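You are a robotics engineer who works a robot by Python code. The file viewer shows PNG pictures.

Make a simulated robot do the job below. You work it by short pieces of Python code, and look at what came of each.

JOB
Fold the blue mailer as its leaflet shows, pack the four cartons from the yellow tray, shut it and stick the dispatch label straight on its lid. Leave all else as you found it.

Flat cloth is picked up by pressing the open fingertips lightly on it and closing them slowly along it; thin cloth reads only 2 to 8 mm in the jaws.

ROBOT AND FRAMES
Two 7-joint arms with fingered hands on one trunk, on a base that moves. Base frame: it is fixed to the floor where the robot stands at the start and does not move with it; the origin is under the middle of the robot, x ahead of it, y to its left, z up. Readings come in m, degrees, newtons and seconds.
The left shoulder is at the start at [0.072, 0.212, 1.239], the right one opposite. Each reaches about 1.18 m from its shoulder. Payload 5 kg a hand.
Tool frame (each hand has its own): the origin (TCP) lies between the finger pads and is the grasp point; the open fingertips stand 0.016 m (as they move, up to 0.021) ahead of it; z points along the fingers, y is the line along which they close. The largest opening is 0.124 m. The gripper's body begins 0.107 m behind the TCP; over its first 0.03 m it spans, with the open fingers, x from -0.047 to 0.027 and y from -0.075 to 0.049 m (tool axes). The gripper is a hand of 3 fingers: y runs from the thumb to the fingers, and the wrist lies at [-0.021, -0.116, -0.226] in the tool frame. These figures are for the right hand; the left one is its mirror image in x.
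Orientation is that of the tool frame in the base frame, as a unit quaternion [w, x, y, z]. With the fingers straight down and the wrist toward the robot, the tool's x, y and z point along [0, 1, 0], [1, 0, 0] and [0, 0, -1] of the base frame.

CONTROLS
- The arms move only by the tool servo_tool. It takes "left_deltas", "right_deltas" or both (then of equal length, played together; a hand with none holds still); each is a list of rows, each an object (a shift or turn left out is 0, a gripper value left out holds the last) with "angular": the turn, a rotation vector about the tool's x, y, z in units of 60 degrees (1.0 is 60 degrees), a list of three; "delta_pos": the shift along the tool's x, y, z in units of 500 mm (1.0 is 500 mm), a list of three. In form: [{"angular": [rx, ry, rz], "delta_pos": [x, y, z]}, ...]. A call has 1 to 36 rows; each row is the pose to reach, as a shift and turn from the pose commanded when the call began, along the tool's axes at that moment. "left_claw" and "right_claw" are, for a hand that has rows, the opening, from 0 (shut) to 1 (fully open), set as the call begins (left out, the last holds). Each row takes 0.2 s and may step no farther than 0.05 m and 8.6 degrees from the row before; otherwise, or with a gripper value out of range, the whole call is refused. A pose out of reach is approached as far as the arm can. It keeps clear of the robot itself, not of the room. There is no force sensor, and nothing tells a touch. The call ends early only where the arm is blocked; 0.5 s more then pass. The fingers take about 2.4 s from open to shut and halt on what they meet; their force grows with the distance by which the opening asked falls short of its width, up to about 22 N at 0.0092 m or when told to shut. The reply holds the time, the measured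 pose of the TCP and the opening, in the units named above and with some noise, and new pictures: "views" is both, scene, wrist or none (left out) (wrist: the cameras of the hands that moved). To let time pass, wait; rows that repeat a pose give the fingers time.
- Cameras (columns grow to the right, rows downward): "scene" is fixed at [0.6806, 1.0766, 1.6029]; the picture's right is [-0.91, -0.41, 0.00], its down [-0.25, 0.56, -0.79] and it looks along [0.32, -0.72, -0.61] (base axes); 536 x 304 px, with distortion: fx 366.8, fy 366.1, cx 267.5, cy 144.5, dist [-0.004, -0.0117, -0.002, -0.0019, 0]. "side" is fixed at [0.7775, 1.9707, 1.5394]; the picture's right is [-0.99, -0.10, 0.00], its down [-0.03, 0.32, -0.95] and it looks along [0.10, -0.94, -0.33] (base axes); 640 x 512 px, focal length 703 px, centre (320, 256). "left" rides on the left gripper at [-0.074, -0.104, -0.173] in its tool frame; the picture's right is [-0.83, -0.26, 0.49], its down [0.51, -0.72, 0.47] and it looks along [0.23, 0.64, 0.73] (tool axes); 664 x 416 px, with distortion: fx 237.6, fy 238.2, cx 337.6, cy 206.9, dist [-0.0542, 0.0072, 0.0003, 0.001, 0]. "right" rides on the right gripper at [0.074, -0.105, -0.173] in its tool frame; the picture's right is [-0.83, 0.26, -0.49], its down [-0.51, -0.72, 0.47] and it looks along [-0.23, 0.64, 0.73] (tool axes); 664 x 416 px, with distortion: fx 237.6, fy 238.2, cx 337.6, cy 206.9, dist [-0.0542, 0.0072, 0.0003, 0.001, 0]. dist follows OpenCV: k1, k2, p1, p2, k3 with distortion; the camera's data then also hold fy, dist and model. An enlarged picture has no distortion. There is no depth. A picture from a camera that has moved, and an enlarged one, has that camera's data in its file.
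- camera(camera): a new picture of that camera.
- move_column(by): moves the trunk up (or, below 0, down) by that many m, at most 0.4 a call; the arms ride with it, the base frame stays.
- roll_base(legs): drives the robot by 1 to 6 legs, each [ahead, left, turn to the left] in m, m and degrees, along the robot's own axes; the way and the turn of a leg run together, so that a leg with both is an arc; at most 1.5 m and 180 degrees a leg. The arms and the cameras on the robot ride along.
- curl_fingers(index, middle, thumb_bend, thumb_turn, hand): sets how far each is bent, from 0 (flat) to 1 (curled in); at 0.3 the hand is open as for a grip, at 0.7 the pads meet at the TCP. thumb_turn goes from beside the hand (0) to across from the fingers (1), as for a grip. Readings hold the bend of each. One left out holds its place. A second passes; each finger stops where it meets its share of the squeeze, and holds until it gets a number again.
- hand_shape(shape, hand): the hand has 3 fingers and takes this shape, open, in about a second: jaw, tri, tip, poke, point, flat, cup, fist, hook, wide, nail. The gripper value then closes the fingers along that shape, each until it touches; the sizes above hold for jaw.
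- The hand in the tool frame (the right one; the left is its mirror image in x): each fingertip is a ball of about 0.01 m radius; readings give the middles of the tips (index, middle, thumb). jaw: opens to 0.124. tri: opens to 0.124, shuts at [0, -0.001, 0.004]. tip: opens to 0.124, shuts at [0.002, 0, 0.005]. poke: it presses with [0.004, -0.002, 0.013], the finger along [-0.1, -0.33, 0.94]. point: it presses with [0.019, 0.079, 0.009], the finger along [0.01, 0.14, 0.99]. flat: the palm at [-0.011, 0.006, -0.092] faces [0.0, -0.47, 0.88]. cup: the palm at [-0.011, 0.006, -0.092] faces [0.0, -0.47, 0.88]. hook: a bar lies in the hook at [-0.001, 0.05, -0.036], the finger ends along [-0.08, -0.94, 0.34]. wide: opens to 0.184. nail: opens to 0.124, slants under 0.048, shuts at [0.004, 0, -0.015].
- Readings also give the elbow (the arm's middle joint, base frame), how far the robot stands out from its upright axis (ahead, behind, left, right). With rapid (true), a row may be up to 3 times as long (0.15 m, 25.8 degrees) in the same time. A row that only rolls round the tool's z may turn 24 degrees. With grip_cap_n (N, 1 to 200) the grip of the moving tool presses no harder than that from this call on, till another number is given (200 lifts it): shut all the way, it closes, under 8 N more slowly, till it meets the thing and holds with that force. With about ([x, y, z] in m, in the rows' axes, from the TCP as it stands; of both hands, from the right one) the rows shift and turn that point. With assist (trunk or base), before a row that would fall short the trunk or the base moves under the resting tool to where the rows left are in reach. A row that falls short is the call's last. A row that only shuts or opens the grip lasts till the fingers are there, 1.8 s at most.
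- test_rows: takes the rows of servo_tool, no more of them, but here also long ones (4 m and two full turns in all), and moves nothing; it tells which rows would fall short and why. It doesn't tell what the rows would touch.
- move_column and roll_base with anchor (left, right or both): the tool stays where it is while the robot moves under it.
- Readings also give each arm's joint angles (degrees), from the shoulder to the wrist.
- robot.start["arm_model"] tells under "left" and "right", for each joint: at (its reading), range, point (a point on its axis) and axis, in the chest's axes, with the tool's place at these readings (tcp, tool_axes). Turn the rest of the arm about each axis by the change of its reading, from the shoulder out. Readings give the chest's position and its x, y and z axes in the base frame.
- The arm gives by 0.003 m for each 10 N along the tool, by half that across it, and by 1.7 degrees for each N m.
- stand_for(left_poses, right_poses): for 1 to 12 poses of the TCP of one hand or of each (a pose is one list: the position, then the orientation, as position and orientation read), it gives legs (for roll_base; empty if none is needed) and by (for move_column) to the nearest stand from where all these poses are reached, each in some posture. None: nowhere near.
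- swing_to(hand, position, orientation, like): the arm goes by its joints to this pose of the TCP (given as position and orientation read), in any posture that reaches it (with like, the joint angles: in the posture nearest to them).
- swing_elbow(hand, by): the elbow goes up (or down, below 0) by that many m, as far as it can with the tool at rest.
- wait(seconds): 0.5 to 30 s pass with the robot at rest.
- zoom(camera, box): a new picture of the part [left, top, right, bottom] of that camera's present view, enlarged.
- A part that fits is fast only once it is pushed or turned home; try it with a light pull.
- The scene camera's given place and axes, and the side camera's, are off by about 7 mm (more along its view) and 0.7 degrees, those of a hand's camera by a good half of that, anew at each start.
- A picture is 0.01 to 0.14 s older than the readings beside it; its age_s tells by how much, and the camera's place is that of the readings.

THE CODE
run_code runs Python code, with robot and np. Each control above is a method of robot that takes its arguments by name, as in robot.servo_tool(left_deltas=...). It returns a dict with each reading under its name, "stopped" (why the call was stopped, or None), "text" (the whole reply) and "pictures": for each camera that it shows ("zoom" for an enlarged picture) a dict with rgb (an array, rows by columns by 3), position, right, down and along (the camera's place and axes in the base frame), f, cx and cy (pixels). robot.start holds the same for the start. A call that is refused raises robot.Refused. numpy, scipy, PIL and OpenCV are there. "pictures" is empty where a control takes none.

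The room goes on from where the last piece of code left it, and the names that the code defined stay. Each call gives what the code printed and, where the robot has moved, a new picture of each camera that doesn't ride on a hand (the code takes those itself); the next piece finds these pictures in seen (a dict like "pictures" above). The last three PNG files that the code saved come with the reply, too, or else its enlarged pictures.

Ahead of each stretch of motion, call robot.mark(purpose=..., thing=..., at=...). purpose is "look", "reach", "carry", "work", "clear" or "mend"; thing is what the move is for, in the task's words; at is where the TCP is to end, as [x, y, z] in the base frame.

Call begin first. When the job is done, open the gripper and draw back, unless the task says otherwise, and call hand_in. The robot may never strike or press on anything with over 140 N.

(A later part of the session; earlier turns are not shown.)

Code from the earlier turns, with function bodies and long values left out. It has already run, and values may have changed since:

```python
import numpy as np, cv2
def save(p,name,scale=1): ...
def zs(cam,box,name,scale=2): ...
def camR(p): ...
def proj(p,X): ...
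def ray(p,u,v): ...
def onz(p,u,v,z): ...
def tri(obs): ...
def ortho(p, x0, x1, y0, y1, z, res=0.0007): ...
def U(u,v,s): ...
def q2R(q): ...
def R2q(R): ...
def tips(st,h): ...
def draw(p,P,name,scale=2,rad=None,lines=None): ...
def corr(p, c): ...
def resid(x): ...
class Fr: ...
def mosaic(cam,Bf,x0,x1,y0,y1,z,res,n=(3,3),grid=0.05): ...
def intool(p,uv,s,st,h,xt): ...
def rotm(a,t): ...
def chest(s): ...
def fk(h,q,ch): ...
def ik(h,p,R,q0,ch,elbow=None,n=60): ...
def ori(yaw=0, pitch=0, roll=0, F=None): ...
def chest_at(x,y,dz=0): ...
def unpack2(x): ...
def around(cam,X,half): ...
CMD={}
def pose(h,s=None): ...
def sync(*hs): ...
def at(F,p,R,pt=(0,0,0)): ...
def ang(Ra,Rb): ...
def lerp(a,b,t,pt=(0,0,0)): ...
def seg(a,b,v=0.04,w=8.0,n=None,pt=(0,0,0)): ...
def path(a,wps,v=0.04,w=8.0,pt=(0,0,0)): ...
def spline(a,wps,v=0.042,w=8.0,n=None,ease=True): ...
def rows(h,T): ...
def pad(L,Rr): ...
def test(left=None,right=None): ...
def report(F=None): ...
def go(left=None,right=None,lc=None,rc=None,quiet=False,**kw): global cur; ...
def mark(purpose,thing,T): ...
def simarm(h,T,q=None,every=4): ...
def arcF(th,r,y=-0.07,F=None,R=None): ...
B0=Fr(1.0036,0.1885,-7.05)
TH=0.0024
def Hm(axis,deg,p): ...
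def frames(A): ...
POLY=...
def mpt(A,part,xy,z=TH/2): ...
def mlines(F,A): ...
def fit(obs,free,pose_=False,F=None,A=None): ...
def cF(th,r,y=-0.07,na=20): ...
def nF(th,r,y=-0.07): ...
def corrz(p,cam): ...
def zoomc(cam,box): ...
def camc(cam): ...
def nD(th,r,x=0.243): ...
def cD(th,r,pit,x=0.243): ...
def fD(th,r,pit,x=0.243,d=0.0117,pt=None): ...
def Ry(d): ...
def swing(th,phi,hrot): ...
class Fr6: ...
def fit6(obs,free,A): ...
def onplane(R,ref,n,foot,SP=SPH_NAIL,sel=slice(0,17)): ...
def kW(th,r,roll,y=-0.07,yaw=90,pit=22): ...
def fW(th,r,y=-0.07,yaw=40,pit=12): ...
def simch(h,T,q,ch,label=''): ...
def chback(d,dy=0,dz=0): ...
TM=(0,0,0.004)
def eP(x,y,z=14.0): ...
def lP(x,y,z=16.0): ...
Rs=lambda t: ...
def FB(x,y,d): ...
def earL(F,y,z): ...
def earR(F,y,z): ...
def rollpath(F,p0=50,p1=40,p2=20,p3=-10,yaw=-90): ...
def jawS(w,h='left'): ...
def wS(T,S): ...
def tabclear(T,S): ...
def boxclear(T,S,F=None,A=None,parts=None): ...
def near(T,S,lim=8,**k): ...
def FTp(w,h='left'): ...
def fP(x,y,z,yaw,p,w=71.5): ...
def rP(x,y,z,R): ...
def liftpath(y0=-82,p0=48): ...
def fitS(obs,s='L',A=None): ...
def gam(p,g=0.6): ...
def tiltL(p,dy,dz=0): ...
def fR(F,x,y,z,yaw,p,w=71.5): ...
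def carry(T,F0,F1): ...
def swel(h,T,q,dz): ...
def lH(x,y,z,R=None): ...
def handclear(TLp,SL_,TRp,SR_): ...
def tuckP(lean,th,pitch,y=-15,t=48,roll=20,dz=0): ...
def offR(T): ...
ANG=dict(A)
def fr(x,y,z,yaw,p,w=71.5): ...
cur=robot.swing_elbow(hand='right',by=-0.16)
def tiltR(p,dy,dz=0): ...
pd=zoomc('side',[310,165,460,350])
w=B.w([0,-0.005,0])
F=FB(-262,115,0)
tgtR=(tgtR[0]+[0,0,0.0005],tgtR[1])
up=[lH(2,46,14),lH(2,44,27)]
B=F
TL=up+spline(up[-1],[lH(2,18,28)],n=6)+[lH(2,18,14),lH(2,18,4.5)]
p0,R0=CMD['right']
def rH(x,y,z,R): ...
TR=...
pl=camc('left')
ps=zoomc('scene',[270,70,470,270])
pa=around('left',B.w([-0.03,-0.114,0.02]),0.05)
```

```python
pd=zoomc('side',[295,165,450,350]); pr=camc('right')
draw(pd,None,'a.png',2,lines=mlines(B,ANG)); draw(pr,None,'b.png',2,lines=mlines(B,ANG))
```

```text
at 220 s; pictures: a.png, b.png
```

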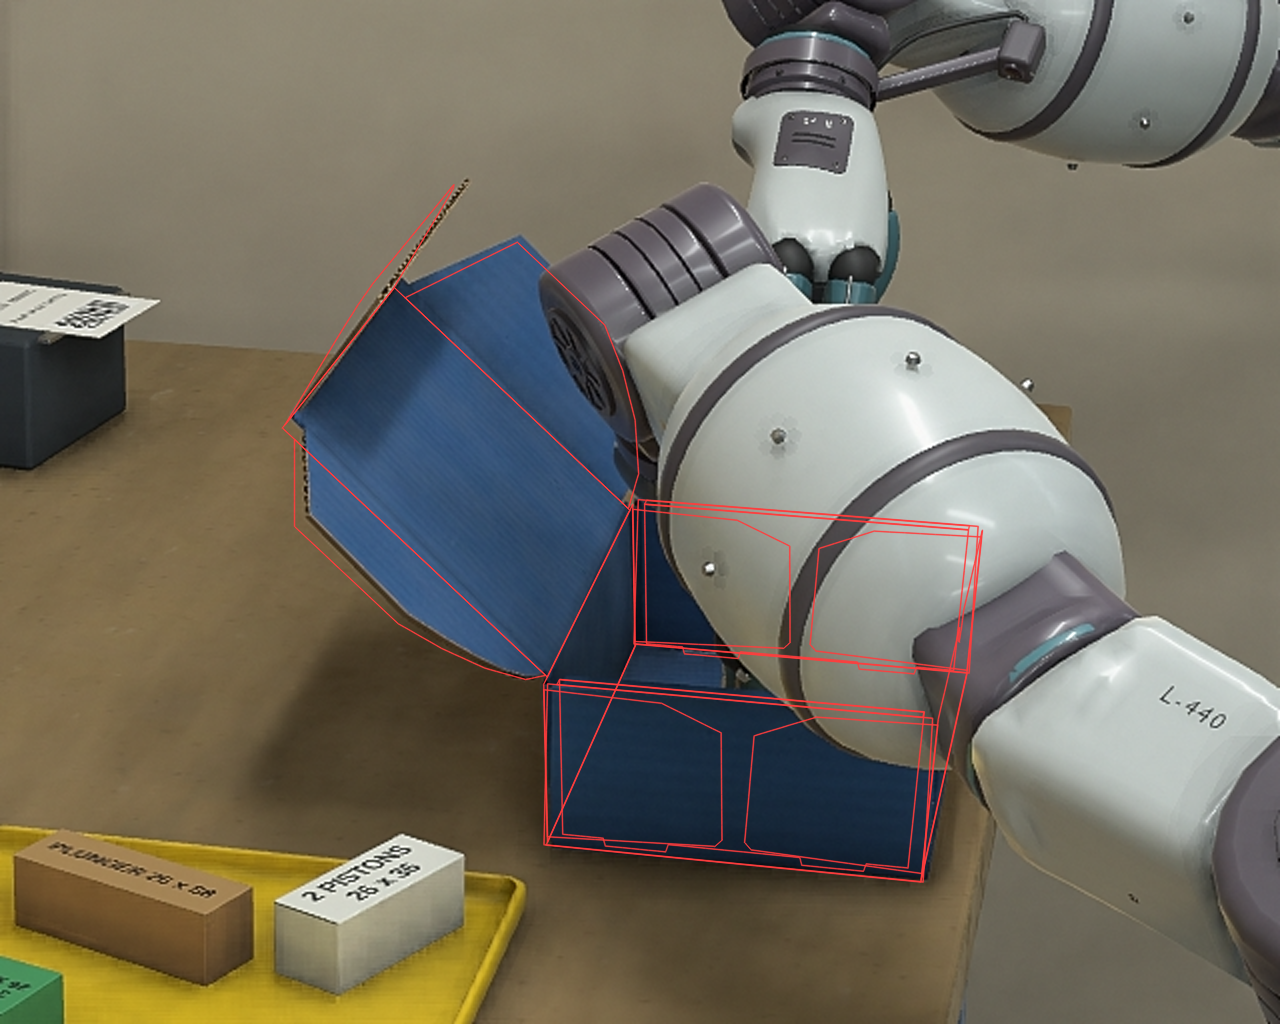

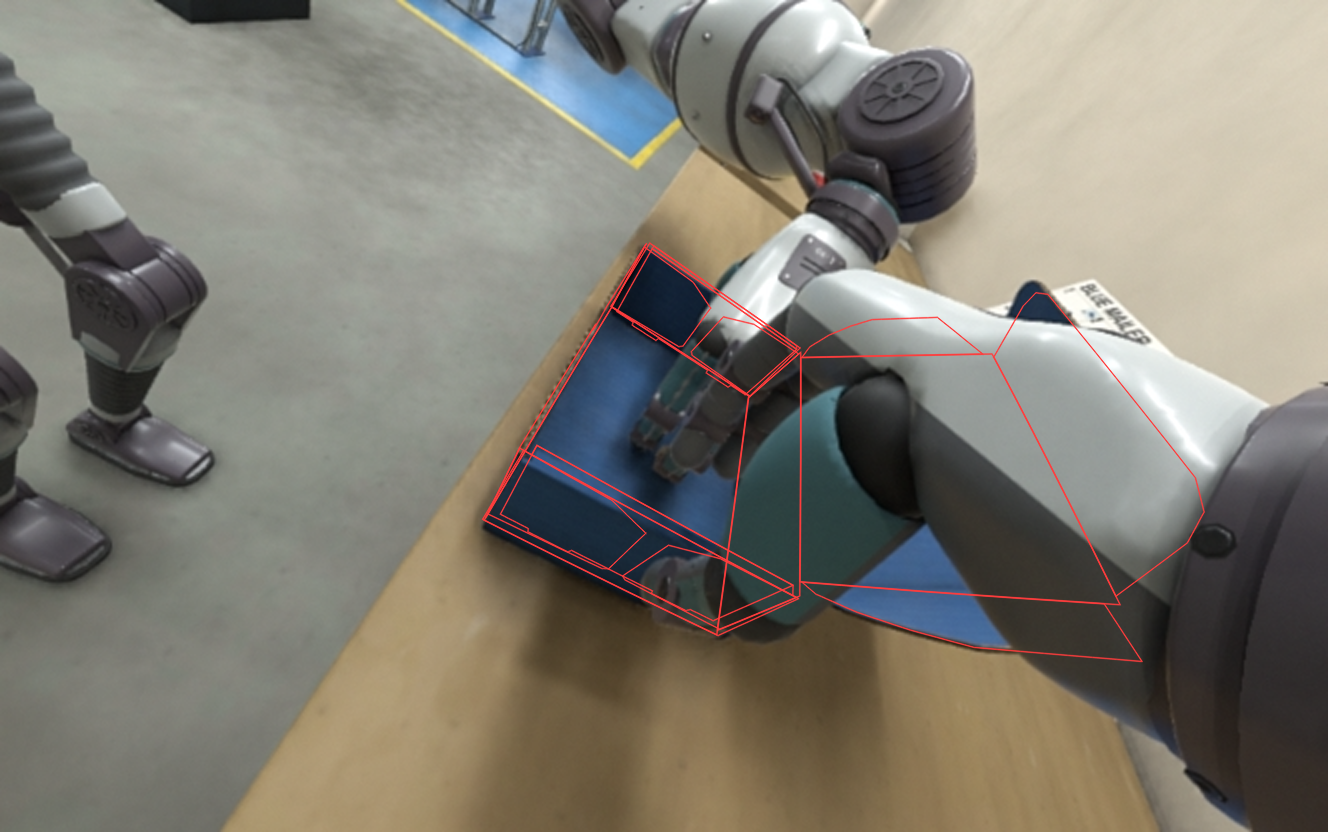

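```python
obs=[(pl,(1020,595),2,'F',(-152.5,119)),(pl,(648,187),2,'F',(-152.5,-119)),(pl,(142,281),2,'dR',(277,-173.5)),(pl,(275,279),2,'dR',(219,-173.5)),
(pd,(549,843),2,'base',(80,121)),(pd,(928,880),2,'base',(-80,121)),(pd,(294,418),2,'lid',(306,109.5)),(pd,(306,515),2,'dL',(277,173.5)),(pd,(520,236),2,'dR',(277,-173.5)),(pd,(467,180),2,'tuck',(373,-85)),(pd,(546,680),2,'K',(152,118)),
(pr,(483,528),2,'base',(-80,-121)),(pr,(645,244),2,'F',(-152.5,119)),(pr,(516,455),2,'F',(-152.5,-119)),(pr,(1033,281),2,'tuck',(370,92)),
(ps,(366,456),2,'base',(80,121)),(ps,(650,293),2,'F',(-152.5,-119)),(ps,(258,244),2,'lid',(306,109.5)),(ps,(237,319),2,'dL',(277,173.5))]
B,ANG=fit(obs,['F','K','lid','dR','dL','tuck'],True)
def lidpt(A,h,y,n):
    "point at h up the lid, y across, n in front of its mid-plane (mm) -> box frame (m)"
    return mpt(A,'lid',(152+h,y),z=TH/2+n/1000)
def flapTip(A,sg,th,s,h,rho=12.5):
    t=np.radians(th); return lidpt(A,h,sg*(109.5+s*np.cos(t)+rho*np.sin(t)),s*np.sin(t)-rho*np.cos(t))
IX=np.array([0.0088,0.033,0.005])
Rf=ori(90,42,0)
TRf=[at(B,flapTip(ANG,-1,th,s,92,rho),Rf,IX) for th,s,rho in [(42,50,30),(43,50,14),(53,51,13),(63,52,13),(73,52,13),(83,52,13),(91,52,13),(93,52,13)]]
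for T,th in zip(TRf,[42,43,53,63,73,83,91,93]): print((B.l(T[0])*1000).round(),near(T,jawS(33,'right'),A=dict(ANG,dR=th)))
TRa=spline(CMD['right'],[rH(20,-200,118,ori(90,22,0)),(TRf[0][0]+B.R@np.array([-0.012,-0.03,-0.008]),ori(90,38,0)),TRf[0]])
print([near(T,jawS(33,'right')) for T in TRa]); q=simarm('right',TRa+TRf,every=3)
```

```text
{'F': np.float64(86.6), 'K': np.float64(86.2), 'lid': np.float64(-42.0), 'dR': np.float64(46.4), 'dL': np.float64(-2.0), 'tuck': np.float64(81.2)} pose(B0) [-261.4  112.3    0. ] 1.09 res mm [ 0.8  0.7 -0.5  1.5 -0.1  0.2  1.5  0.8  0.1  0.3 -0.6 -1.  -0.6 -0.4
 -0.8  1.6  1.  -1.6  0.5  1.  -1.   1.2  0.5 -0.  -2.8 -0.7  1.4 -0.4
  1.   1.2  1.2 -0.3 -0.7  0.1  0.2 -0.2  2.3 -0.6]
[ 151. -195.  127.] {}
[ 142. -183.  136.] {'dR': (np.float64(-3.9), 1)}
[ 136. -178.  143.] {'dR': (np.float64(-2.2), 1)}
[ 131. -173.  148.] {'dR': (np.float64(0.6), 1)}
[ 127. -165.  152.] {'dR': (np.float64(1.8), 0)}
[ 124. -157.  155.] {'dR': (np.float64(1.8), 0)}
[ 123. -149.  157.] {'dR': (np.float64(1.5), 6)}
[ 122. -148.  157.] {'dR': (np.float64(0.9), 6)}
[{}, {}, {}, {}, {}, {}, {}]
0 [ 80.  48. -47.  95. 107. -77. -56.] 0.0 elbow [-0.62 -0.4   0.21] fore [-0.39 -0.27  0.27]
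3 [ 80.  44. -40.  72. 122. -85. -75.] 0.0 elbow [-0.6  -0.38  0.2 ] fore [-0.34 -0.34  0.23]
6 [ 87.  32. -38.  47. 127. -91. -85.] 0.0 elbow [-0.52 -0.29  0.2 ] fore [-0.26 -0.31  0.21]
9 [ 84.  34. -37.  55. 128. -88. -81.] 0.0 elbow [-0.54 -0.31  0.19] fore [-0.27 -0.3   0.22]
12 [ 83.  35. -37.  61. 128. -85. -78.] 0.0 elbow [-0.55 -0.32  0.19] fore [-0.28 -0.29  0.22]
14 [ 83.  34. -37.  62. 128. -84. -77.] 0.0 elbow [-0.55 -0.31  0.18] fore [-0.28 -0.29  0.22]
at 220 s; pictures: none, as the robot has not moved
```

```python
mark('reach','right dust flap of the mailer',TRa); go(right=TRa,quiet=True)
mark('work','right dust flap of the mailer',TRf); go(right=TRf[1:])
A=dict(ANG,dR=92)
pl=camc('left'); ps=zoomc('scene',[270,70,470,270]); pr=camc('right')
draw(pl,tips(cur,'right'),'a.png',2,0.01,mlines(B,A)); draw(ps,tips(cur,'right'),'b.png',2,0.01,mlines(B,A)); draw(pr,tips(cur,'right'),'c.png',2,0.01,mlines(B,A))
```

```text
left tcp [ 0.7 20.9 19.9] err [-1.1  0.2 11.4] 0.3 gap 0.0454 [0.55, 0.55, 0.56, 1.0] q [ 81  29 -56  93  84 -77 -44] elbow(B0) [-0.52  0.57  0.15]
   tips [[-10.4, -9.1, 13.6], [13.6, -12.2, 15.0], [5.8, 54.8, 15.8]] tool [[-7.6, 31.1, 6.2], [16.6, 31.4, 4.9], [1.1, -34.3, 4.2]]
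right tcp [ 124.5 -147.4  159.7] err [2.1 0.3 2.7] 0.1 gap 0.0467 [0.55, 0.57, 0.54, 1.0] q [ 82  34 -36  62 127 -84 -77] elbow(B0) [-0.54 -0.31  0.18]
   tips [[115.7, -119.3, 178.1], [139.4, -121.5, 178.1], [124.6, -170.4, 134.6]] tool [[8.8, 33.2, 5.0], [-14.9, 31.5, 3.6], [0.0, -33.9, 3.3]]
t 224.2 chest [-0.91   0.155  0.4  ] stopped None
at 224 s; pictures: scene, side, a.png, b.png, c.png
```

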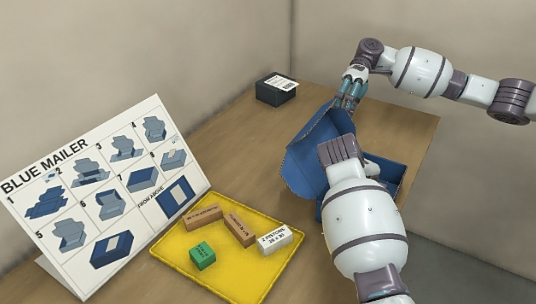

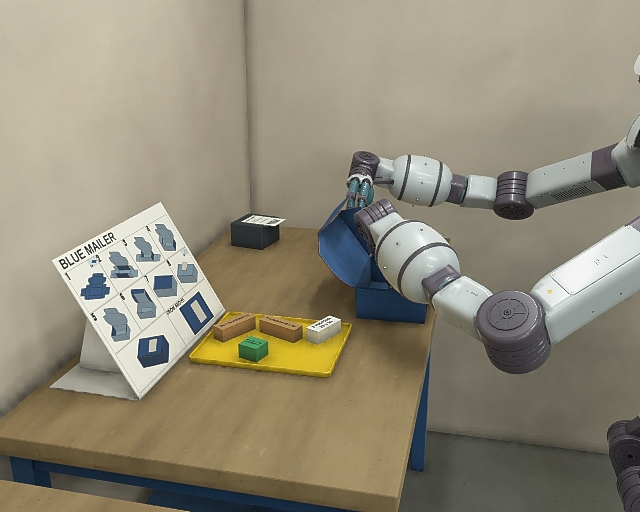

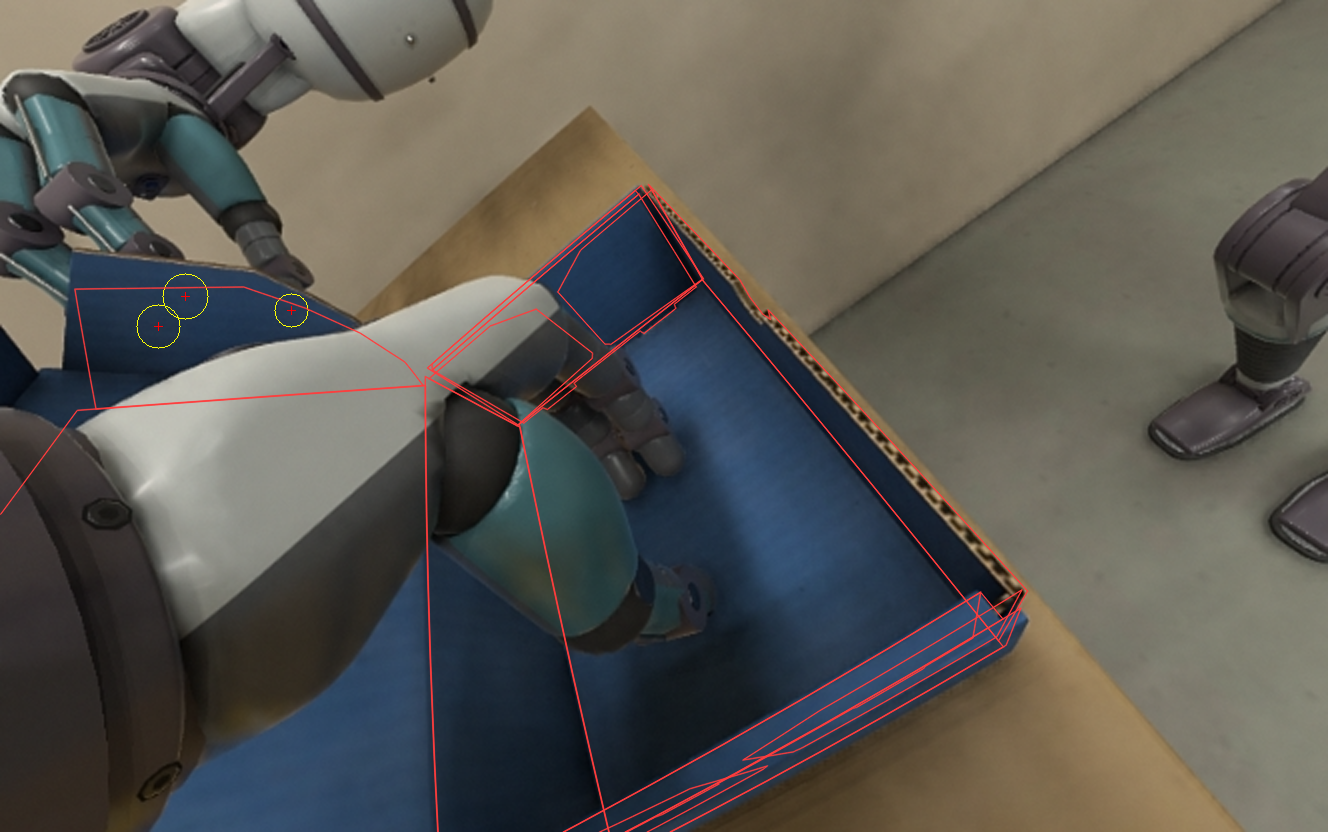

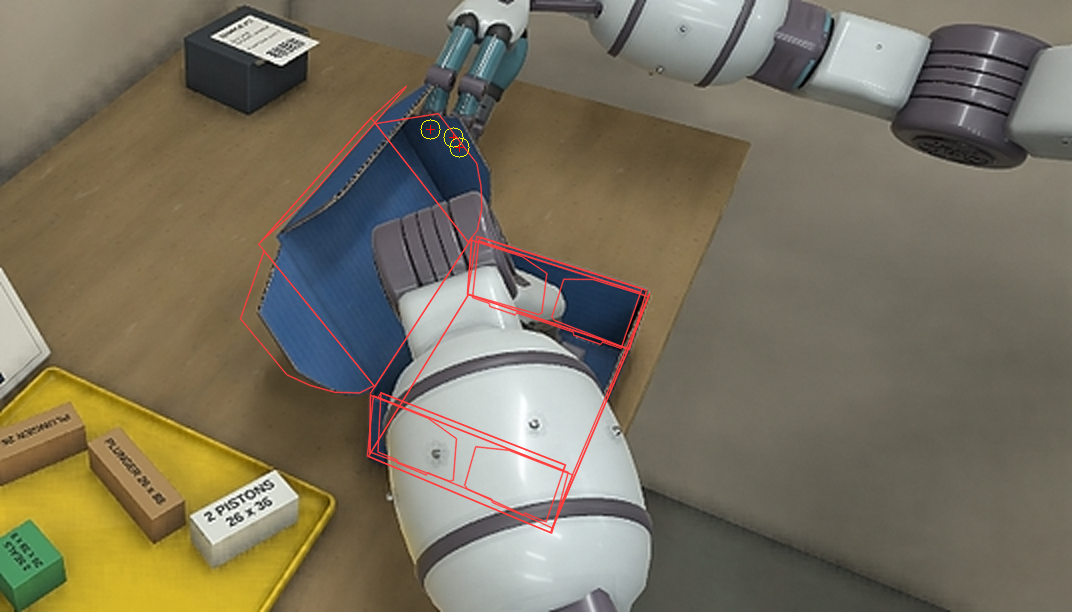

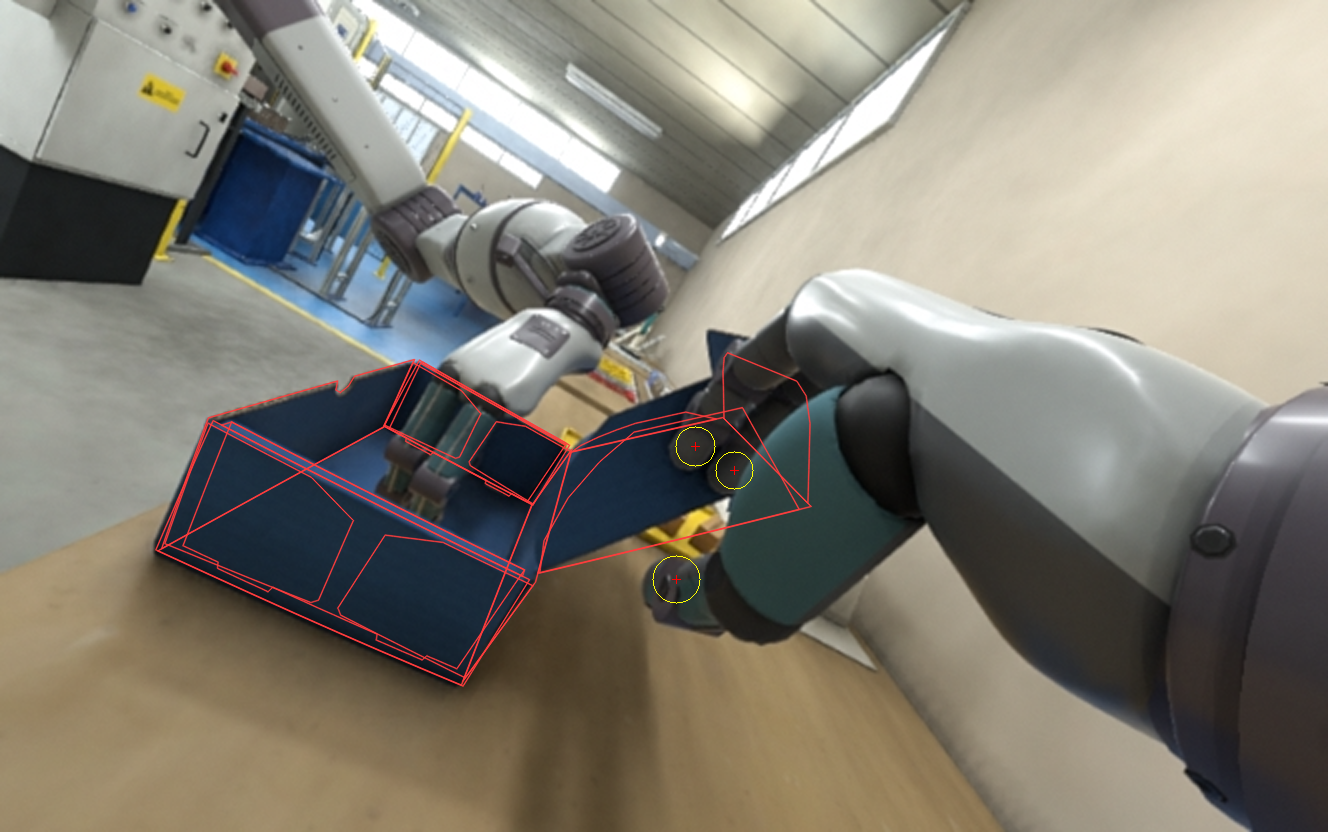

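```python
RRh=ori(90,0,0)
back=[(CMD['right'][0]+B.R@np.array(d)/1000,Rf) for d in ((0,-8,0),(-2,-24,-2),(-8,-44,-4))]
TR=back+spline(back[-1],[rH(50,-205,140,ori(90,24,0)),rH(5,-110,118,ori(90,6,0)),rH(2,-5,98,RRh),rH(2,8,55,RRh),rH(2,10,18,RRh)],n=13)+[rH(2,10,10,RRh),rH(2,10,4,RRh)]
A=dict(ANG,dR=62,lid=-36)
TH_=np.array([0,-0.033,0.0035])
Rt=ori(-90,40,30)
def thP(A,th,s,h,rho): return at(B,flapTip(A,1,th,s,h,rho),Rt,TH_)
pre=thP(A,0,92,88,24)
TL=[CMD['left']]*3+spline(CMD['left'],[lH(2,20,50),lH(0,40,102),lH(-5,150,128,ori(-90,10,6)),lH(50,235,160,ori(-90,28,18)),pre],n=14)
TL,TR=pad(TL,TR)
for a,b in zip(TL,TR): print(handclear(a,jawS(33),b,jawS(33,'right'))[0],near(a,jawS(33),A=A,lim=6),near(b,jawS(33,'right'),A=A,lim=6))
q=simarm('left',TL,every=4); simarm('right',TR,every=4)
for th,s,dl in ((0,50,0),(0,50,10),(25,52,12),(50,52,12),(75,52,10),(92,52,8)):
    A2=dict(A,lid=A['lid']+dl,dL=th); T=thP(A2,th,s,88,12.5); print(th,(B.l(T[0])*1000).round(),near(T,jawS(33),A=A2),handclear(T,jawS(33),TR[-1],jawS(33,'right'))[0],B0.l(wS(T,jawS(33))[23]).round(2))
```

```text
139 {'base': (np.float64(-8.9), 0)} {'dR': (np.float64(-9.1), 1)}
148 {'base': (np.float64(-8.9), 0)} {'dR': (np.float64(-1.6), 1)}
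159 {'base': (np.float64(-8.9), 0)} {}
149 {} {}
138 {} {}
135 {} {}
146 {} {}
147 {} {}
144 {} {}
143 {} {}
145 {} {}
143 {} {}
138 {} {}
138 {} {}
136 {} {}
134 {} {'base': (np.float64(4.6), 0)}
134 {'dL': (np.float64(-0.6), 6)} {'base': (np.float64(-3.4), 0)}
136 {'dL': (np.float64(-0.6), 6)} {'base': (np.float64(-9.4), 0)}
0 [ 81.  29. -56.  92.  84. -76. -45.] 0.0 elbow [-0.52  0.56  0.15] fore [-0.35  0.37  0.2 ]
4 [ 84.  29. -55.  94.  86. -79. -41.] 0.0 elbow [-0.51  0.57  0.17] fore [-0.34  0.37  0.24]
8 [ 80.  42. -45. 103.  93. -76. -44.] 0.0 elbow [-0.57  0.66  0.18] fore [-0.39  0.49  0.28]
12 [ 69.  48. -29.  95. 113. -70. -74.] 0.0 elbow [-0.64  0.71  0.17] fore [-0.4   0.62  0.25]
16 [ 73.  34. -27.  76. 117. -72. -98.] 0.0 elbow [-0.57  0.61  0.13] fore [-0.32  0.56  0.2 ]
17 [ 73.  34. -27.  76. 117. -72. -98.] 0.0 elbow [-0.57  0.61  0.13] fore [-0.32  0.56  0.2 ]
0 [ 82.  34. -36.  62. 127. -85. -77.] 0.0 elbow [-0.55 -0.31  0.18] fore [-0.29 -0.29  0.22]
4 [ 80.  42. -37.  72. 124. -85. -74.] 0.0 elbow [-0.59 -0.37  0.19] fore [-0.33 -0.33  0.24]
8 [ 83.  46. -48.  94. 106. -79. -55.] 0.0 elbow [-0.6  -0.39  0.22] fore [-0.37 -0.26  0.28]
12 [ 88.  36. -57.  97.  92. -78. -39.] 0.0 elbow [-0.53 -0.32  0.21] fore [-0.35 -0.13  0.28]
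16 [ 83.  34. -60.  94.  88. -73. -43.] 0.0 elbow [-0.54 -0.3   0.18] fore [-0.36 -0.12  0.21]
17 [ 83.  34. -60.  94.  87. -72. -44.] 0.0 elbow [-0.55 -0.3   0.17] fore [-0.36 -0.12  0.21]
0 [138. 136. 154.] {'dL': (np.float64(-9.8), 13)} 109 [-0.16  0.48  0.25]
0 [127. 136. 164.] {'lid': (np.float64(3.9), 6), 'dL': (np.float64(-9.4), 13)} 106 [-0.17  0.48  0.26]
25 [104. 139. 177.] {'dL': (np.float64(-0.1), 13)} 99 [-0.2   0.49  0.27]
50 [ 85. 129. 187.] {'dL': (np.float64(0.8), 12)} 92 [-0.21  0.48  0.28]
75 [ 75. 112. 194.] {'dL': (np.float64(1.0), 12)} 83 [-0.22  0.46  0.29]
92 [ 74.  97. 197.] {'dL': (np.float64(1.1), 12)} 77 [-0.22  0.44  0.29]
at 224 s; pictures: none, as the robot has not moved
```

```python
import inspect
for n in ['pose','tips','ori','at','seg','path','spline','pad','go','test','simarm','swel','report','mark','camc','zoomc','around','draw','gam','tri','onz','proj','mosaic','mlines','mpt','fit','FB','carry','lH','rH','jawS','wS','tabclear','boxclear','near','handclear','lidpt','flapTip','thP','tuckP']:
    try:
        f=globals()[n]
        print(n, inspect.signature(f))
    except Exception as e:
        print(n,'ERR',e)
print(ANG)
print(TH_, IX, FTp if not callable(FTp) else 'fn')
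```

```text
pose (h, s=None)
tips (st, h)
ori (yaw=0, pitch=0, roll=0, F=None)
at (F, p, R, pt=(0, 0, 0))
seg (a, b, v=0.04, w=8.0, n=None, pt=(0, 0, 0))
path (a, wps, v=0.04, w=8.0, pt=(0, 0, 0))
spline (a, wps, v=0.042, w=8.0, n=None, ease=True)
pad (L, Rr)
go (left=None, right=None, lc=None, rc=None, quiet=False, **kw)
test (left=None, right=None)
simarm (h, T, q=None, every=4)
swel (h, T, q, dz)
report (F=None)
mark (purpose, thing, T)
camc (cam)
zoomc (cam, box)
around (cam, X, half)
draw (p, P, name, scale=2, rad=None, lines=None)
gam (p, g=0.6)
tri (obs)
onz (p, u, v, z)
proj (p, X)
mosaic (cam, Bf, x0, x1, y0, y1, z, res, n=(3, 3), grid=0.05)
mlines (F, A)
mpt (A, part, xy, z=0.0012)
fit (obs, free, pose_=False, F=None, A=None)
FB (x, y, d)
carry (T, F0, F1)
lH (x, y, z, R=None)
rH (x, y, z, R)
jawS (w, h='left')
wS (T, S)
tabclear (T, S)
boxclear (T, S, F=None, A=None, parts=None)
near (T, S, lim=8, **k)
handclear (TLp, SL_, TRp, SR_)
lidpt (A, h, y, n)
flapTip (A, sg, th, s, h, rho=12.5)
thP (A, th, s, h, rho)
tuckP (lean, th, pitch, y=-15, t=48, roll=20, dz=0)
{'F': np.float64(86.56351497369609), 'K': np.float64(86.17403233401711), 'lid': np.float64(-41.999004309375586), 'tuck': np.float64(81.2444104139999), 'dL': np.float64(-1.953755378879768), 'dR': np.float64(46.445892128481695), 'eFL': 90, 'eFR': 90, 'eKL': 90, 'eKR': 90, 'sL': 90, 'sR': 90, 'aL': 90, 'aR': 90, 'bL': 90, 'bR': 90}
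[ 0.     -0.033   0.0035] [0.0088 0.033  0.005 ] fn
at 224 s; pictures: none, as the robot has not moved
```

```python
ps=zoomc('scene',[270,70,470,270]); pd=zoomc('side',[295,165,450,350])
draw(ps,[], 'a.png', scale=1, lines=mlines(B,ANG)); draw(pd,[], 'b.png', scale=1, lines=mlines(B,ANG))
print(report(B))
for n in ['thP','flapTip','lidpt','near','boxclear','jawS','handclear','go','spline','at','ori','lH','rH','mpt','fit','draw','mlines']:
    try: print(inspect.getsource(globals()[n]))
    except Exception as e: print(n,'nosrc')
```

```text
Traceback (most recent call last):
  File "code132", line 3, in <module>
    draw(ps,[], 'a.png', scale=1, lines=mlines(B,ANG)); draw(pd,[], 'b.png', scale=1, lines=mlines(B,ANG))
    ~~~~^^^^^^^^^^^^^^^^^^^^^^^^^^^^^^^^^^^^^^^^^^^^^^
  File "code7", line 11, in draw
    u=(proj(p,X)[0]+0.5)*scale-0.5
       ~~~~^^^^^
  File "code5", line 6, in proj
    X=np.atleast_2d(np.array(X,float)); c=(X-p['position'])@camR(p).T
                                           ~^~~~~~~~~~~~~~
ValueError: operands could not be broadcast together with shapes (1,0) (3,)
at 224 s; pictures: 476_zoom.png, 477_zoom.png
```

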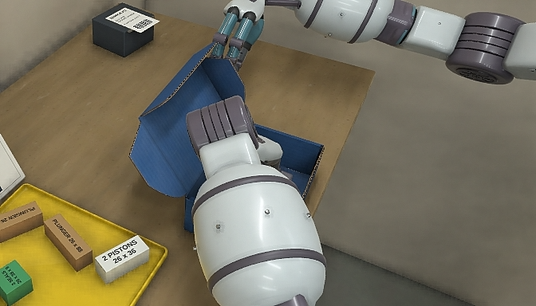

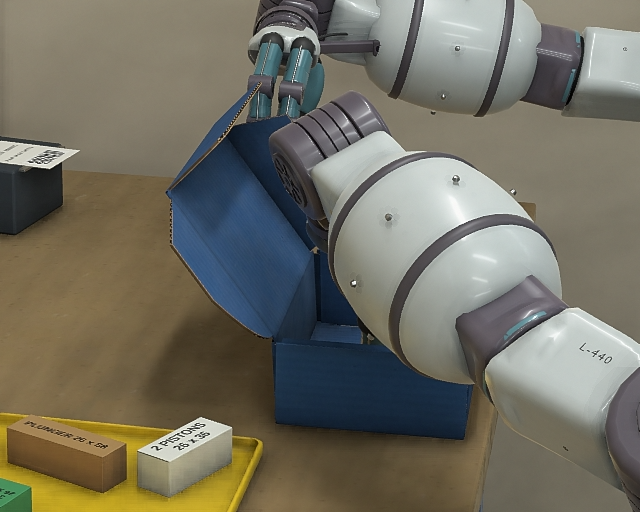

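```python
print(report(B))
import dis
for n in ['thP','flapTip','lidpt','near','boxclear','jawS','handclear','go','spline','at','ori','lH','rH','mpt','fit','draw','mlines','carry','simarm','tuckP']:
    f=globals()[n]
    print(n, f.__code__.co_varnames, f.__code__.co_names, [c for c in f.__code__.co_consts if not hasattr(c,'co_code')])
print(type(TL), len(TL), TL[0])
print(type(B), B)
```

```text
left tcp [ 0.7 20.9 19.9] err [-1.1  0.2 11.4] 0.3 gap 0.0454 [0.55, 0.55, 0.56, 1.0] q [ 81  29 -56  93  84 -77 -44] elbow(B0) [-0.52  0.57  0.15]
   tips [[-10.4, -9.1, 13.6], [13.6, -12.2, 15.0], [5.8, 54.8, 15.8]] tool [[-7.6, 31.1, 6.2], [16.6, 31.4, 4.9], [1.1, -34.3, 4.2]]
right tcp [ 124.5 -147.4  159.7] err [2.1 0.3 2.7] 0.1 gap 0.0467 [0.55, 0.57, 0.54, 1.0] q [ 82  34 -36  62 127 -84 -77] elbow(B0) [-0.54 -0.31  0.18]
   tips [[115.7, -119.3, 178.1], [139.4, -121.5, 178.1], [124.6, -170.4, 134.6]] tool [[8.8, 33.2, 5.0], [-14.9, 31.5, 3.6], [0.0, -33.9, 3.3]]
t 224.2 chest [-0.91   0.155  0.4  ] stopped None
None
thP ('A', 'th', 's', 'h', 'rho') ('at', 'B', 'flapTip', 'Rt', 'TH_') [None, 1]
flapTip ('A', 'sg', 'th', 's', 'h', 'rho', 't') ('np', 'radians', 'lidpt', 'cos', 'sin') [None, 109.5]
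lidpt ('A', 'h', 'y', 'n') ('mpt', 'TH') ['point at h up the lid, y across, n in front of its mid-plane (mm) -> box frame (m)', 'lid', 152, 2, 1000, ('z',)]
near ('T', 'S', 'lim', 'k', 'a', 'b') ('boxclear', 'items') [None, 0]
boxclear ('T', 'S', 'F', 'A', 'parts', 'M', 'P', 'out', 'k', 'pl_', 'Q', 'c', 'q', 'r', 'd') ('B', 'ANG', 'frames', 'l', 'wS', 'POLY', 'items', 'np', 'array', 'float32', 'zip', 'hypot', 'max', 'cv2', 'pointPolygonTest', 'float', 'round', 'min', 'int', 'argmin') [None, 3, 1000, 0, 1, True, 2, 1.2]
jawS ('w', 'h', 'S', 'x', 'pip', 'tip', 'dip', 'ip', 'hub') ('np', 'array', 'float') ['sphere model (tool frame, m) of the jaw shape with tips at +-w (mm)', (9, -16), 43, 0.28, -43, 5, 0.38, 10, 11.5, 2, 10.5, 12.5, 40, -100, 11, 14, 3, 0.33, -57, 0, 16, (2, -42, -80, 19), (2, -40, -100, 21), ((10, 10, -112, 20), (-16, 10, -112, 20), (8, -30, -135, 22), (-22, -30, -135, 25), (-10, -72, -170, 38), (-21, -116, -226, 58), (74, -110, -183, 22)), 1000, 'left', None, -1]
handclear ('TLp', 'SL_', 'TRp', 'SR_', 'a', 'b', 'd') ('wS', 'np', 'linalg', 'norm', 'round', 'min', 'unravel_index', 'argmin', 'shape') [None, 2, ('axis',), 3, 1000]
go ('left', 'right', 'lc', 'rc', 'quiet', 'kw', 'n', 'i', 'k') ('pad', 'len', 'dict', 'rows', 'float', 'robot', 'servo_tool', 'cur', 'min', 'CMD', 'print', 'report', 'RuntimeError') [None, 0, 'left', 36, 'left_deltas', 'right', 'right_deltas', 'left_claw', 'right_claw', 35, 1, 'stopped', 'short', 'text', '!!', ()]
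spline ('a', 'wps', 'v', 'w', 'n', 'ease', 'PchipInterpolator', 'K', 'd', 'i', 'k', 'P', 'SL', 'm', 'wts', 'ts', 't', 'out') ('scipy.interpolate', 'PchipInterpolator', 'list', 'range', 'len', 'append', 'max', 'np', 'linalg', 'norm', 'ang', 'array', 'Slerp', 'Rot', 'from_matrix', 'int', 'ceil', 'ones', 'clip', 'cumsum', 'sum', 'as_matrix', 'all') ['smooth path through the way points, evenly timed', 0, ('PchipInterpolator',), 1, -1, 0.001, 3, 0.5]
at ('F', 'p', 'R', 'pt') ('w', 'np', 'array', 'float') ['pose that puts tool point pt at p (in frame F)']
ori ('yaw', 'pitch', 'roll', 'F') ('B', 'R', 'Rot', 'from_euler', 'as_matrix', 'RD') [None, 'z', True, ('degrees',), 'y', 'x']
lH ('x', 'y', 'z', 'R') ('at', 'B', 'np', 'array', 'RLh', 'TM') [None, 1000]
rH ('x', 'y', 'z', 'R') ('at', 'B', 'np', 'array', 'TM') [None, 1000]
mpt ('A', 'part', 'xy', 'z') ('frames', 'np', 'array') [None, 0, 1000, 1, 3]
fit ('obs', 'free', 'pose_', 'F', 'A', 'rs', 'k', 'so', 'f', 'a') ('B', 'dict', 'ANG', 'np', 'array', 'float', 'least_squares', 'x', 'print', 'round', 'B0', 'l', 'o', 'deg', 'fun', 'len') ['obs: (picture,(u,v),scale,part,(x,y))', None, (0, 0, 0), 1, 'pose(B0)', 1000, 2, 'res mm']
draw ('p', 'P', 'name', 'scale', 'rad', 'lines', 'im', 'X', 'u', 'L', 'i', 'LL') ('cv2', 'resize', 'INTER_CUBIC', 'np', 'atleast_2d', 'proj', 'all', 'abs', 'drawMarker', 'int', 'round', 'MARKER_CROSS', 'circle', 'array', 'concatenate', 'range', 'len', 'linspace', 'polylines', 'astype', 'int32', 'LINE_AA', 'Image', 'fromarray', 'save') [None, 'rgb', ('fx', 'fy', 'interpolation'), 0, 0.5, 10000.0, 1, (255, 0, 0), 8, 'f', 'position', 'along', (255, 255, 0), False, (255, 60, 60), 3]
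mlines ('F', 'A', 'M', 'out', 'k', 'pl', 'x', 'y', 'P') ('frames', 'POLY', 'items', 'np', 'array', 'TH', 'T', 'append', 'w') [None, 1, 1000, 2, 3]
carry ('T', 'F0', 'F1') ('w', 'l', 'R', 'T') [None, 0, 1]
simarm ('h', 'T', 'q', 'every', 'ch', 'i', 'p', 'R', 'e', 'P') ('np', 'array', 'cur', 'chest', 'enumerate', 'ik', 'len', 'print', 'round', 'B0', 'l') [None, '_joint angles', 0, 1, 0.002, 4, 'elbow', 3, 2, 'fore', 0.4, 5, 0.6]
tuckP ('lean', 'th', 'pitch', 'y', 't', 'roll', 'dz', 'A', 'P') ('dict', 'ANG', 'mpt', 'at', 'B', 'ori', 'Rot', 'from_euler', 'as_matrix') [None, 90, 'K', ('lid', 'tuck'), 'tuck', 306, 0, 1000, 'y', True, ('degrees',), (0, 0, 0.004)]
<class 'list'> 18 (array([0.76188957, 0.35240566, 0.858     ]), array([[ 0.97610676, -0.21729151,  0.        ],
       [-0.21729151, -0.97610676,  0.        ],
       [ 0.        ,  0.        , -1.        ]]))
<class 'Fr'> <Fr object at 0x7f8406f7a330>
at 224 s; pictures: none, as the robot has not moved
```

```python
from scipy.spatial.transform import Rotation as Rot
def show(T,F=None):
    F=F or B
    for i,(p,R) in enumerate(T):
        Rl=F.R.T@R
        print(i,np.round(F.l(p)*1000,1),'z',np.round(Rl[:,2],2),'y',np.round(Rl[:,1],2))
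show(TL); show(TR)
print(A if 'A' in globals() else None)
draw(ps,[B.w(np.zeros(3))], 'a.png', scale=2, lines=mlines(B,ANG)); draw(pd,[B.w(np.zeros(3))], 'b.png', scale=2, lines=mlines(B,ANG))
print(POLY)
```

```text
0 [ 1.8 20.7  8.5] z [ 0.  0. -1.] y [-0.11 -0.99  0.  ]
1 [ 1.8 20.7  8.5] z [ 0.  0. -1.] y [-0.11 -0.99  0.  ]
2 [ 1.8 20.7  8.5] z [ 0.  0. -1.] y [-0.11 -0.99  0.  ]
3 [ 1.9 20.2 25.9] z [ 0.  0. -1.] y [-0.11 -0.99  0.  ]
4 [ 2.  20.3 59.8] z [ 0.  0. -1.] y [-0.11 -0.99  0.  ]
5 [ 0.8 32.  95.7] z [ 0.  0. -1.] y [-0.11 -0.99  0.  ]
6 [ -1.   52.  112.2] z [ 0.02 -0.03 -1.  ] y [-0.1  -0.99  0.03]
7 [ -3.3  85.7 120.2] z [ 0.05 -0.08 -1.  ] y [-0.07 -0.99  0.08]
8 [ -5.1 124.2 126.2] z [ 0.08 -0.13 -0.99] y [-0.04 -0.99  0.13]
9 [ -5.  156.7 133.8] z [ 0.11 -0.19 -0.97] y [-0.02 -0.98  0.19]
10 [  4.9 189.6 145.5] z [ 0.17 -0.28 -0.94] y [-0.06 -0.96  0.28]
11 [ 23.8 220.1 157.2] z [ 0.22 -0.37 -0.9 ] y [-0.1  -0.93  0.36]
12 [ 46.3 236.4 163.3] z [ 0.27 -0.46 -0.85] y [-0.14 -0.89  0.44]
13 [ 70.2 234.8 162.6] z [ 0.31 -0.52 -0.8 ] y [-0.19 -0.86  0.48]
14 [ 98.1 221.8 159.2] z [ 0.34 -0.57 -0.75] y [-0.24 -0.82  0.52]
15 [129.9 196.3 151.9] z [ 0.37 -0.62 -0.69] y [-0.29 -0.79  0.54]
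16 [147.2 178.5 146.4] z [ 0.38 -0.64 -0.66] y [-0.32 -0.77  0.56]
17 [147.2 178.5 146.4] z [ 0.38 -0.64 -0.66] y [-0.32 -0.77  0.56]
0 [ 122.5 -155.6  157. ] z [ 0.    0.67 -0.74] y [0.   0.74 0.67]
1 [ 120.5 -171.6  155. ] z [ 0.    0.67 -0.74] y [0.   0.74 0.67]
2 [ 114.5 -191.6  153. ] z [ 0.    0.67 -0.74] y [0.   0.74 0.67]
3 [ 101.  -196.6  152. ] z [ 0.    0.63 -0.78] y [0.   0.78 0.63]
4 [  76.3 -203.   149.1] z [ 0.    0.54 -0.84] y [0.   0.84 0.54]
5 [  56.2 -206.   145.3] z [ 0.    0.45 -0.9 ] y [0.   0.9  0.45]
6 [  40.5 -201.5  140.6] z [ 0.    0.35 -0.94] y [0.   0.94 0.35]
7 [  23.7 -173.8  134. ] z [ 0.    0.26 -0.96] y [0.   0.96 0.26]
8 [  10.  -135.4  126.8] z [ 0.    0.17 -0.99] y [0.   0.99 0.17]
9 [   4.2 -100.9  120.3] z [ 0.   0.1 -1. ] y [0.  1.  0.1]
10 [  2.5 -63.8 115.6] z [ 0.    0.06 -1.  ] y [0.   1.   0.06]
11 [  2.  -28.1 110.5] z [ 0.    0.03 -1.  ] y [0.   1.   0.03]
12 [  2.   -4.9 101.9] z [ 0.  0. -1.] y [0. 1. 0.]
13 [ 2.   6.1 72. ] z [ 0.  0. -1.] y [0. 1. 0.]
14 [ 2.   9.5 38.5] z [ 0.  0. -1.] y [0. 1. 0.]
15 [ 2. 10. 22.] z [ 0.  0. -1.] y [0. 1. 0.]
16 [ 2. 10. 14.] z [ 0.  0. -1.] y [0. 1. 0.]
17 [ 2. 10.  8.] z [ 0.  0. -1.] y [0. 1. 0.]
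{'F': np.float64(86.56351497369609), 'K': np.float64(86.17403233401711), 'lid': -36, 'tuck': np.float64(81.2444104139999), 'dL': np.float64(-1.953755378879768), 'dR': 62, 'eFL': 90, 'eFR': 90, 'eKL': 90, 'eKR': 90, 'sL': 90, 'sR': 90, 'aL': 90, 'aR': 90, 'bL': 90, 'bR': 90}
{'base': [(-79.5, -121), (79.5, -121), (79.5, 121), (-79.5, 121)], 'F': [(-79.5, -119), (-152.5, -119), (-152.5, -11), (-145, -8), (-141.5, 0), (-145, 8), (-152.5, 11), (-152.5, 119), (-79.5, 119)], 'K': [(79.5, -118), (152, -118), (152, 118), (79.5, 118)], 'lid': [(152, -109.5), (306, -109.5), (306, 109.5), (152, 109.5)], 'tuck': [(306, -105), (353, -105), (367, -99), (373, -85), (373, 85), (367, 99), (353, 105), (306, 105)], 'dL': [(153, 109.5), (160, 127), (178, 147), (198, 162), (219, 173.5), (277, 173.5), (299, 109.5)], 'eKL': [(82, 118), (82, 190), (85, 193), (134, 193), (146, 168), (149.5, 118)], 'eFL': [(-82, 118), (-82, 190), (-85, 193), (-134, 193), (-146, 168), (-149.5, 118)], 'sL': [(-80.5, 121), (-80.5, 195), (80.5, 195), (80.5, 121)], 'aL': [(-76.5, 195), (-76.5, 201), (76.5, 201), (76.5, 195)], 'bL': [(-76.5, 201), (-73.5, 272), (-56, 272), (-55, 275.5), (-29, 275.5), (-28, 272), (28, 272), (29, 275.5), (55, 275.5), (56, 272), (73.5, 272), (76.5, 201)], 'dR': [(153, -109.5), (160, -127), (178, -147), (198, -162), (219, -173.5), (277, -173.5), (299, -109.5)], 'eKR': [(82, -118), (82, -190), (85, -193), (134, -193), (146, -168), (149.5, -118)], 'eFR': [(-82, -118), (-82, -190), (-85, -193), (-134, -193), (-146, -168), (-149.5, -118)], 'sR': [(-80.5, -121), (-80.5, -195), (80.5, -195), (80.5, -121)], 'aR': [(-76.5, -195), (-76.5, -201), (76.5, -201), (76.5, -195)], 'bR': [(-76.5, -201), (-73.5, -272), (-56, -272), (-55, -275.5), (-29, -275.5), (-28, -272), (28, -272), (29, -275.5), (55, -275.5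), (56, -272), (73.5, -272), (76.5, -201)]}
at 224 s; pictures: a.png, b.png
```

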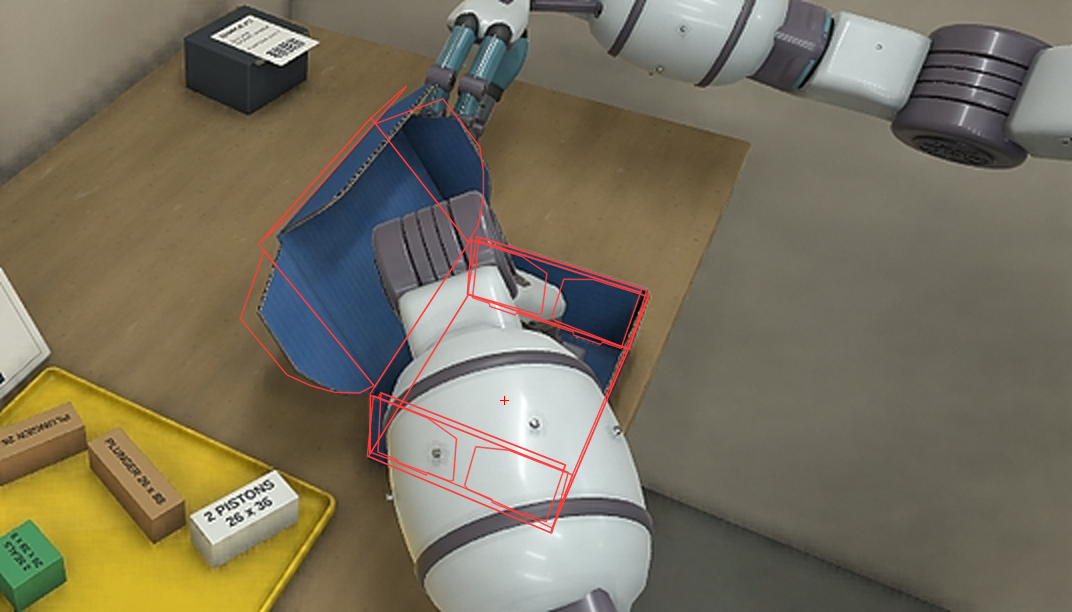

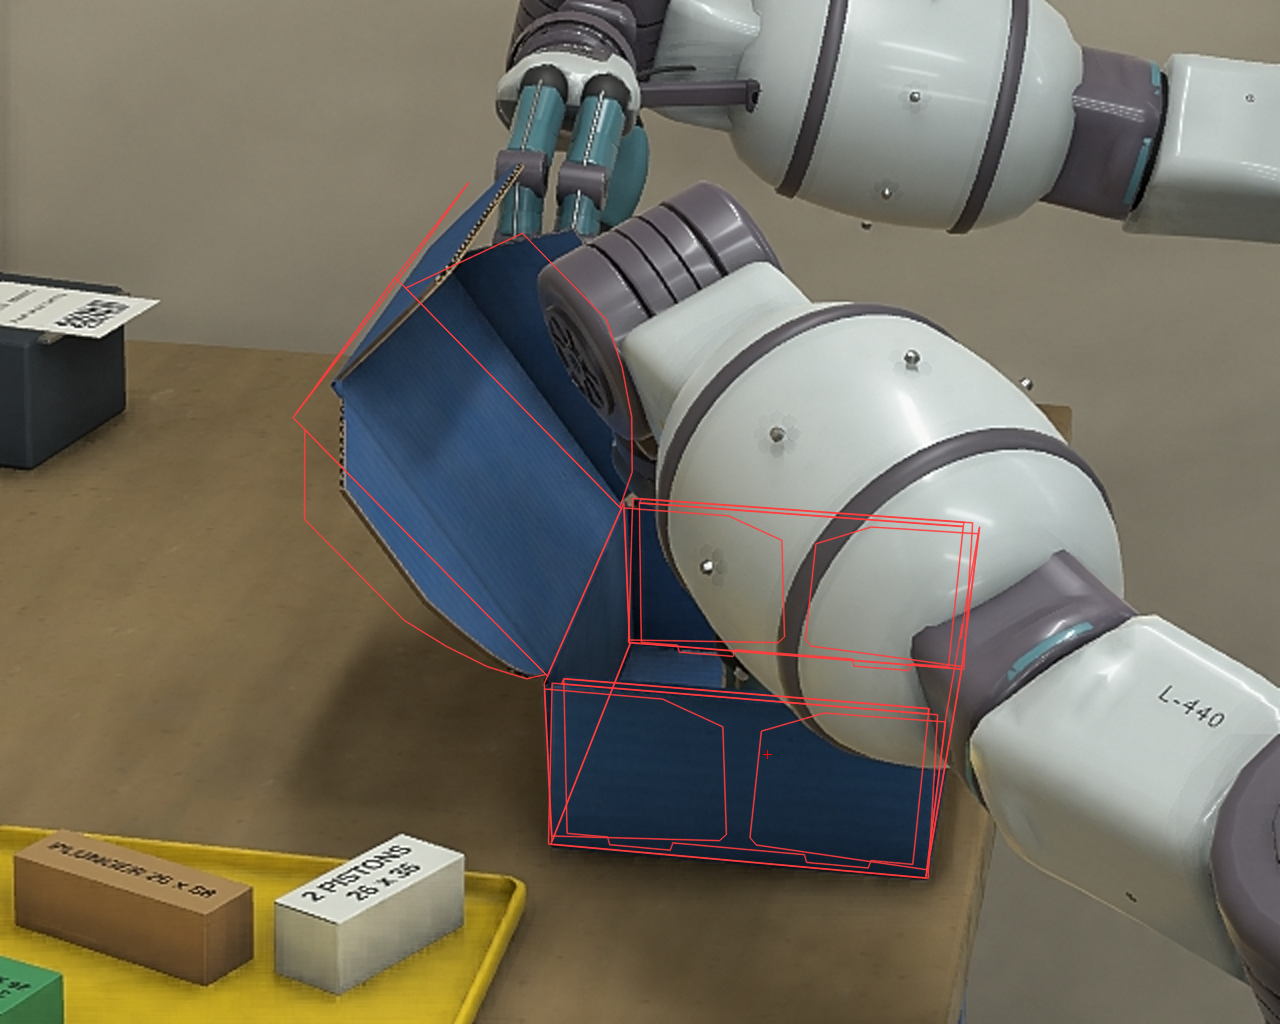

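```python
S33=jawS(33,'left'); S33r=jawS(33,'right')
for s,rho in [(92,24),(105,24),(110,28),(100,32)]:
    for lid in (-32,-36,-42):
        A_=dict(A); A_['lid']=lid
        T=thP(A,0,s,88,rho)
        print(s,rho,lid,np.round(B.l(T[0])*1000),near(T,S33,8,A=A_))
print(Rt, B.R.T@Rt)
for th in (0,15,30,45,60,75,92):
    A2=dict(A); A2['lid']=-36+10*th/92; A2['dL']=th
    T=thP(A2,th,51,88,12.5)
    print(th,np.round(B.l(T[0])*1000),near(T,S33,8,A=A2), handclear(T,S33,rH(2,10,4+10,RRh),S33r))
```

```text
92 24 -32 [147. 178. 146.] {'dL': (np.float64(-8.8), 6)}
92 24 -36 [147. 178. 146.] {'dL': (np.float64(-0.6), 6)}
92 24 -42 [147. 178. 146.] {}
105 24 -32 [147. 191. 146.] {'dL': (np.float64(-8.4), 6)}
105 24 -36 [147. 191. 146.] {'dL': (np.float64(-0.2), 6)}
105 24 -42 [147. 191. 146.] {}
110 28 -32 [150. 196. 144.] {'dL': (np.float64(-10.2), 6)}
110 28 -36 [150. 196. 144.] {'dL': (np.float64(-4.0), 6)}
110 28 -42 [150. 196. 144.] {}
100 32 -32 [153. 186. 141.] {'dL': (np.float64(-6.3), 0)}
100 32 -36 [153. 186. 141.] {'dL': (np.float64(-8.3), 6)}
100 32 -42 [153. 186. 141.] {'dL': (np.float64(3.9), 6)}
[[ 0.8613433  -0.39920551  0.31420166]
 [-0.08993174 -0.72852799 -0.67908707]
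 [ 0.5         0.5566704  -0.66341395]] [[ 8.66025404e-01 -3.21393805e-01  3.83022222e-01]
 [ 1.91878700e-16 -7.66044443e-01 -6.42787610e-01]
 [ 5.00000000e-01  5.56670399e-01 -6.63413948e-01]]
0 [138. 137. 154.] {'dL': (np.float64(-8.9), 13)} (106, (np.int64(0), np.int64(11)))
15 [126. 139. 164.] {'dL': (np.float64(-4.3), 13)} (101, (np.int64(0), np.int64(11)))
30 [113. 137. 174.] {'dL': (np.float64(0.5), 13)} (96, (np.int64(0), np.int64(11)))
45 [100. 131. 182.] {'dL': (np.float64(0.8), 12)} (90, (np.int64(0), np.int64(11)))
60 [ 89. 123. 189.] {'dL': (np.float64(0.9), 12)} (84, (np.int64(0), np.int64(11)))
75 [ 79. 112. 193.] {'dL': (np.float64(1.0), 12)} (77, (np.int64(0), np.int64(19)))
92 [ 72.  97. 196.] {'dL': (np.float64(1.1), 12)} (68, (np.int64(0), np.int64(19)))
at 224 s; pictures: none, as the robot has not moved
```

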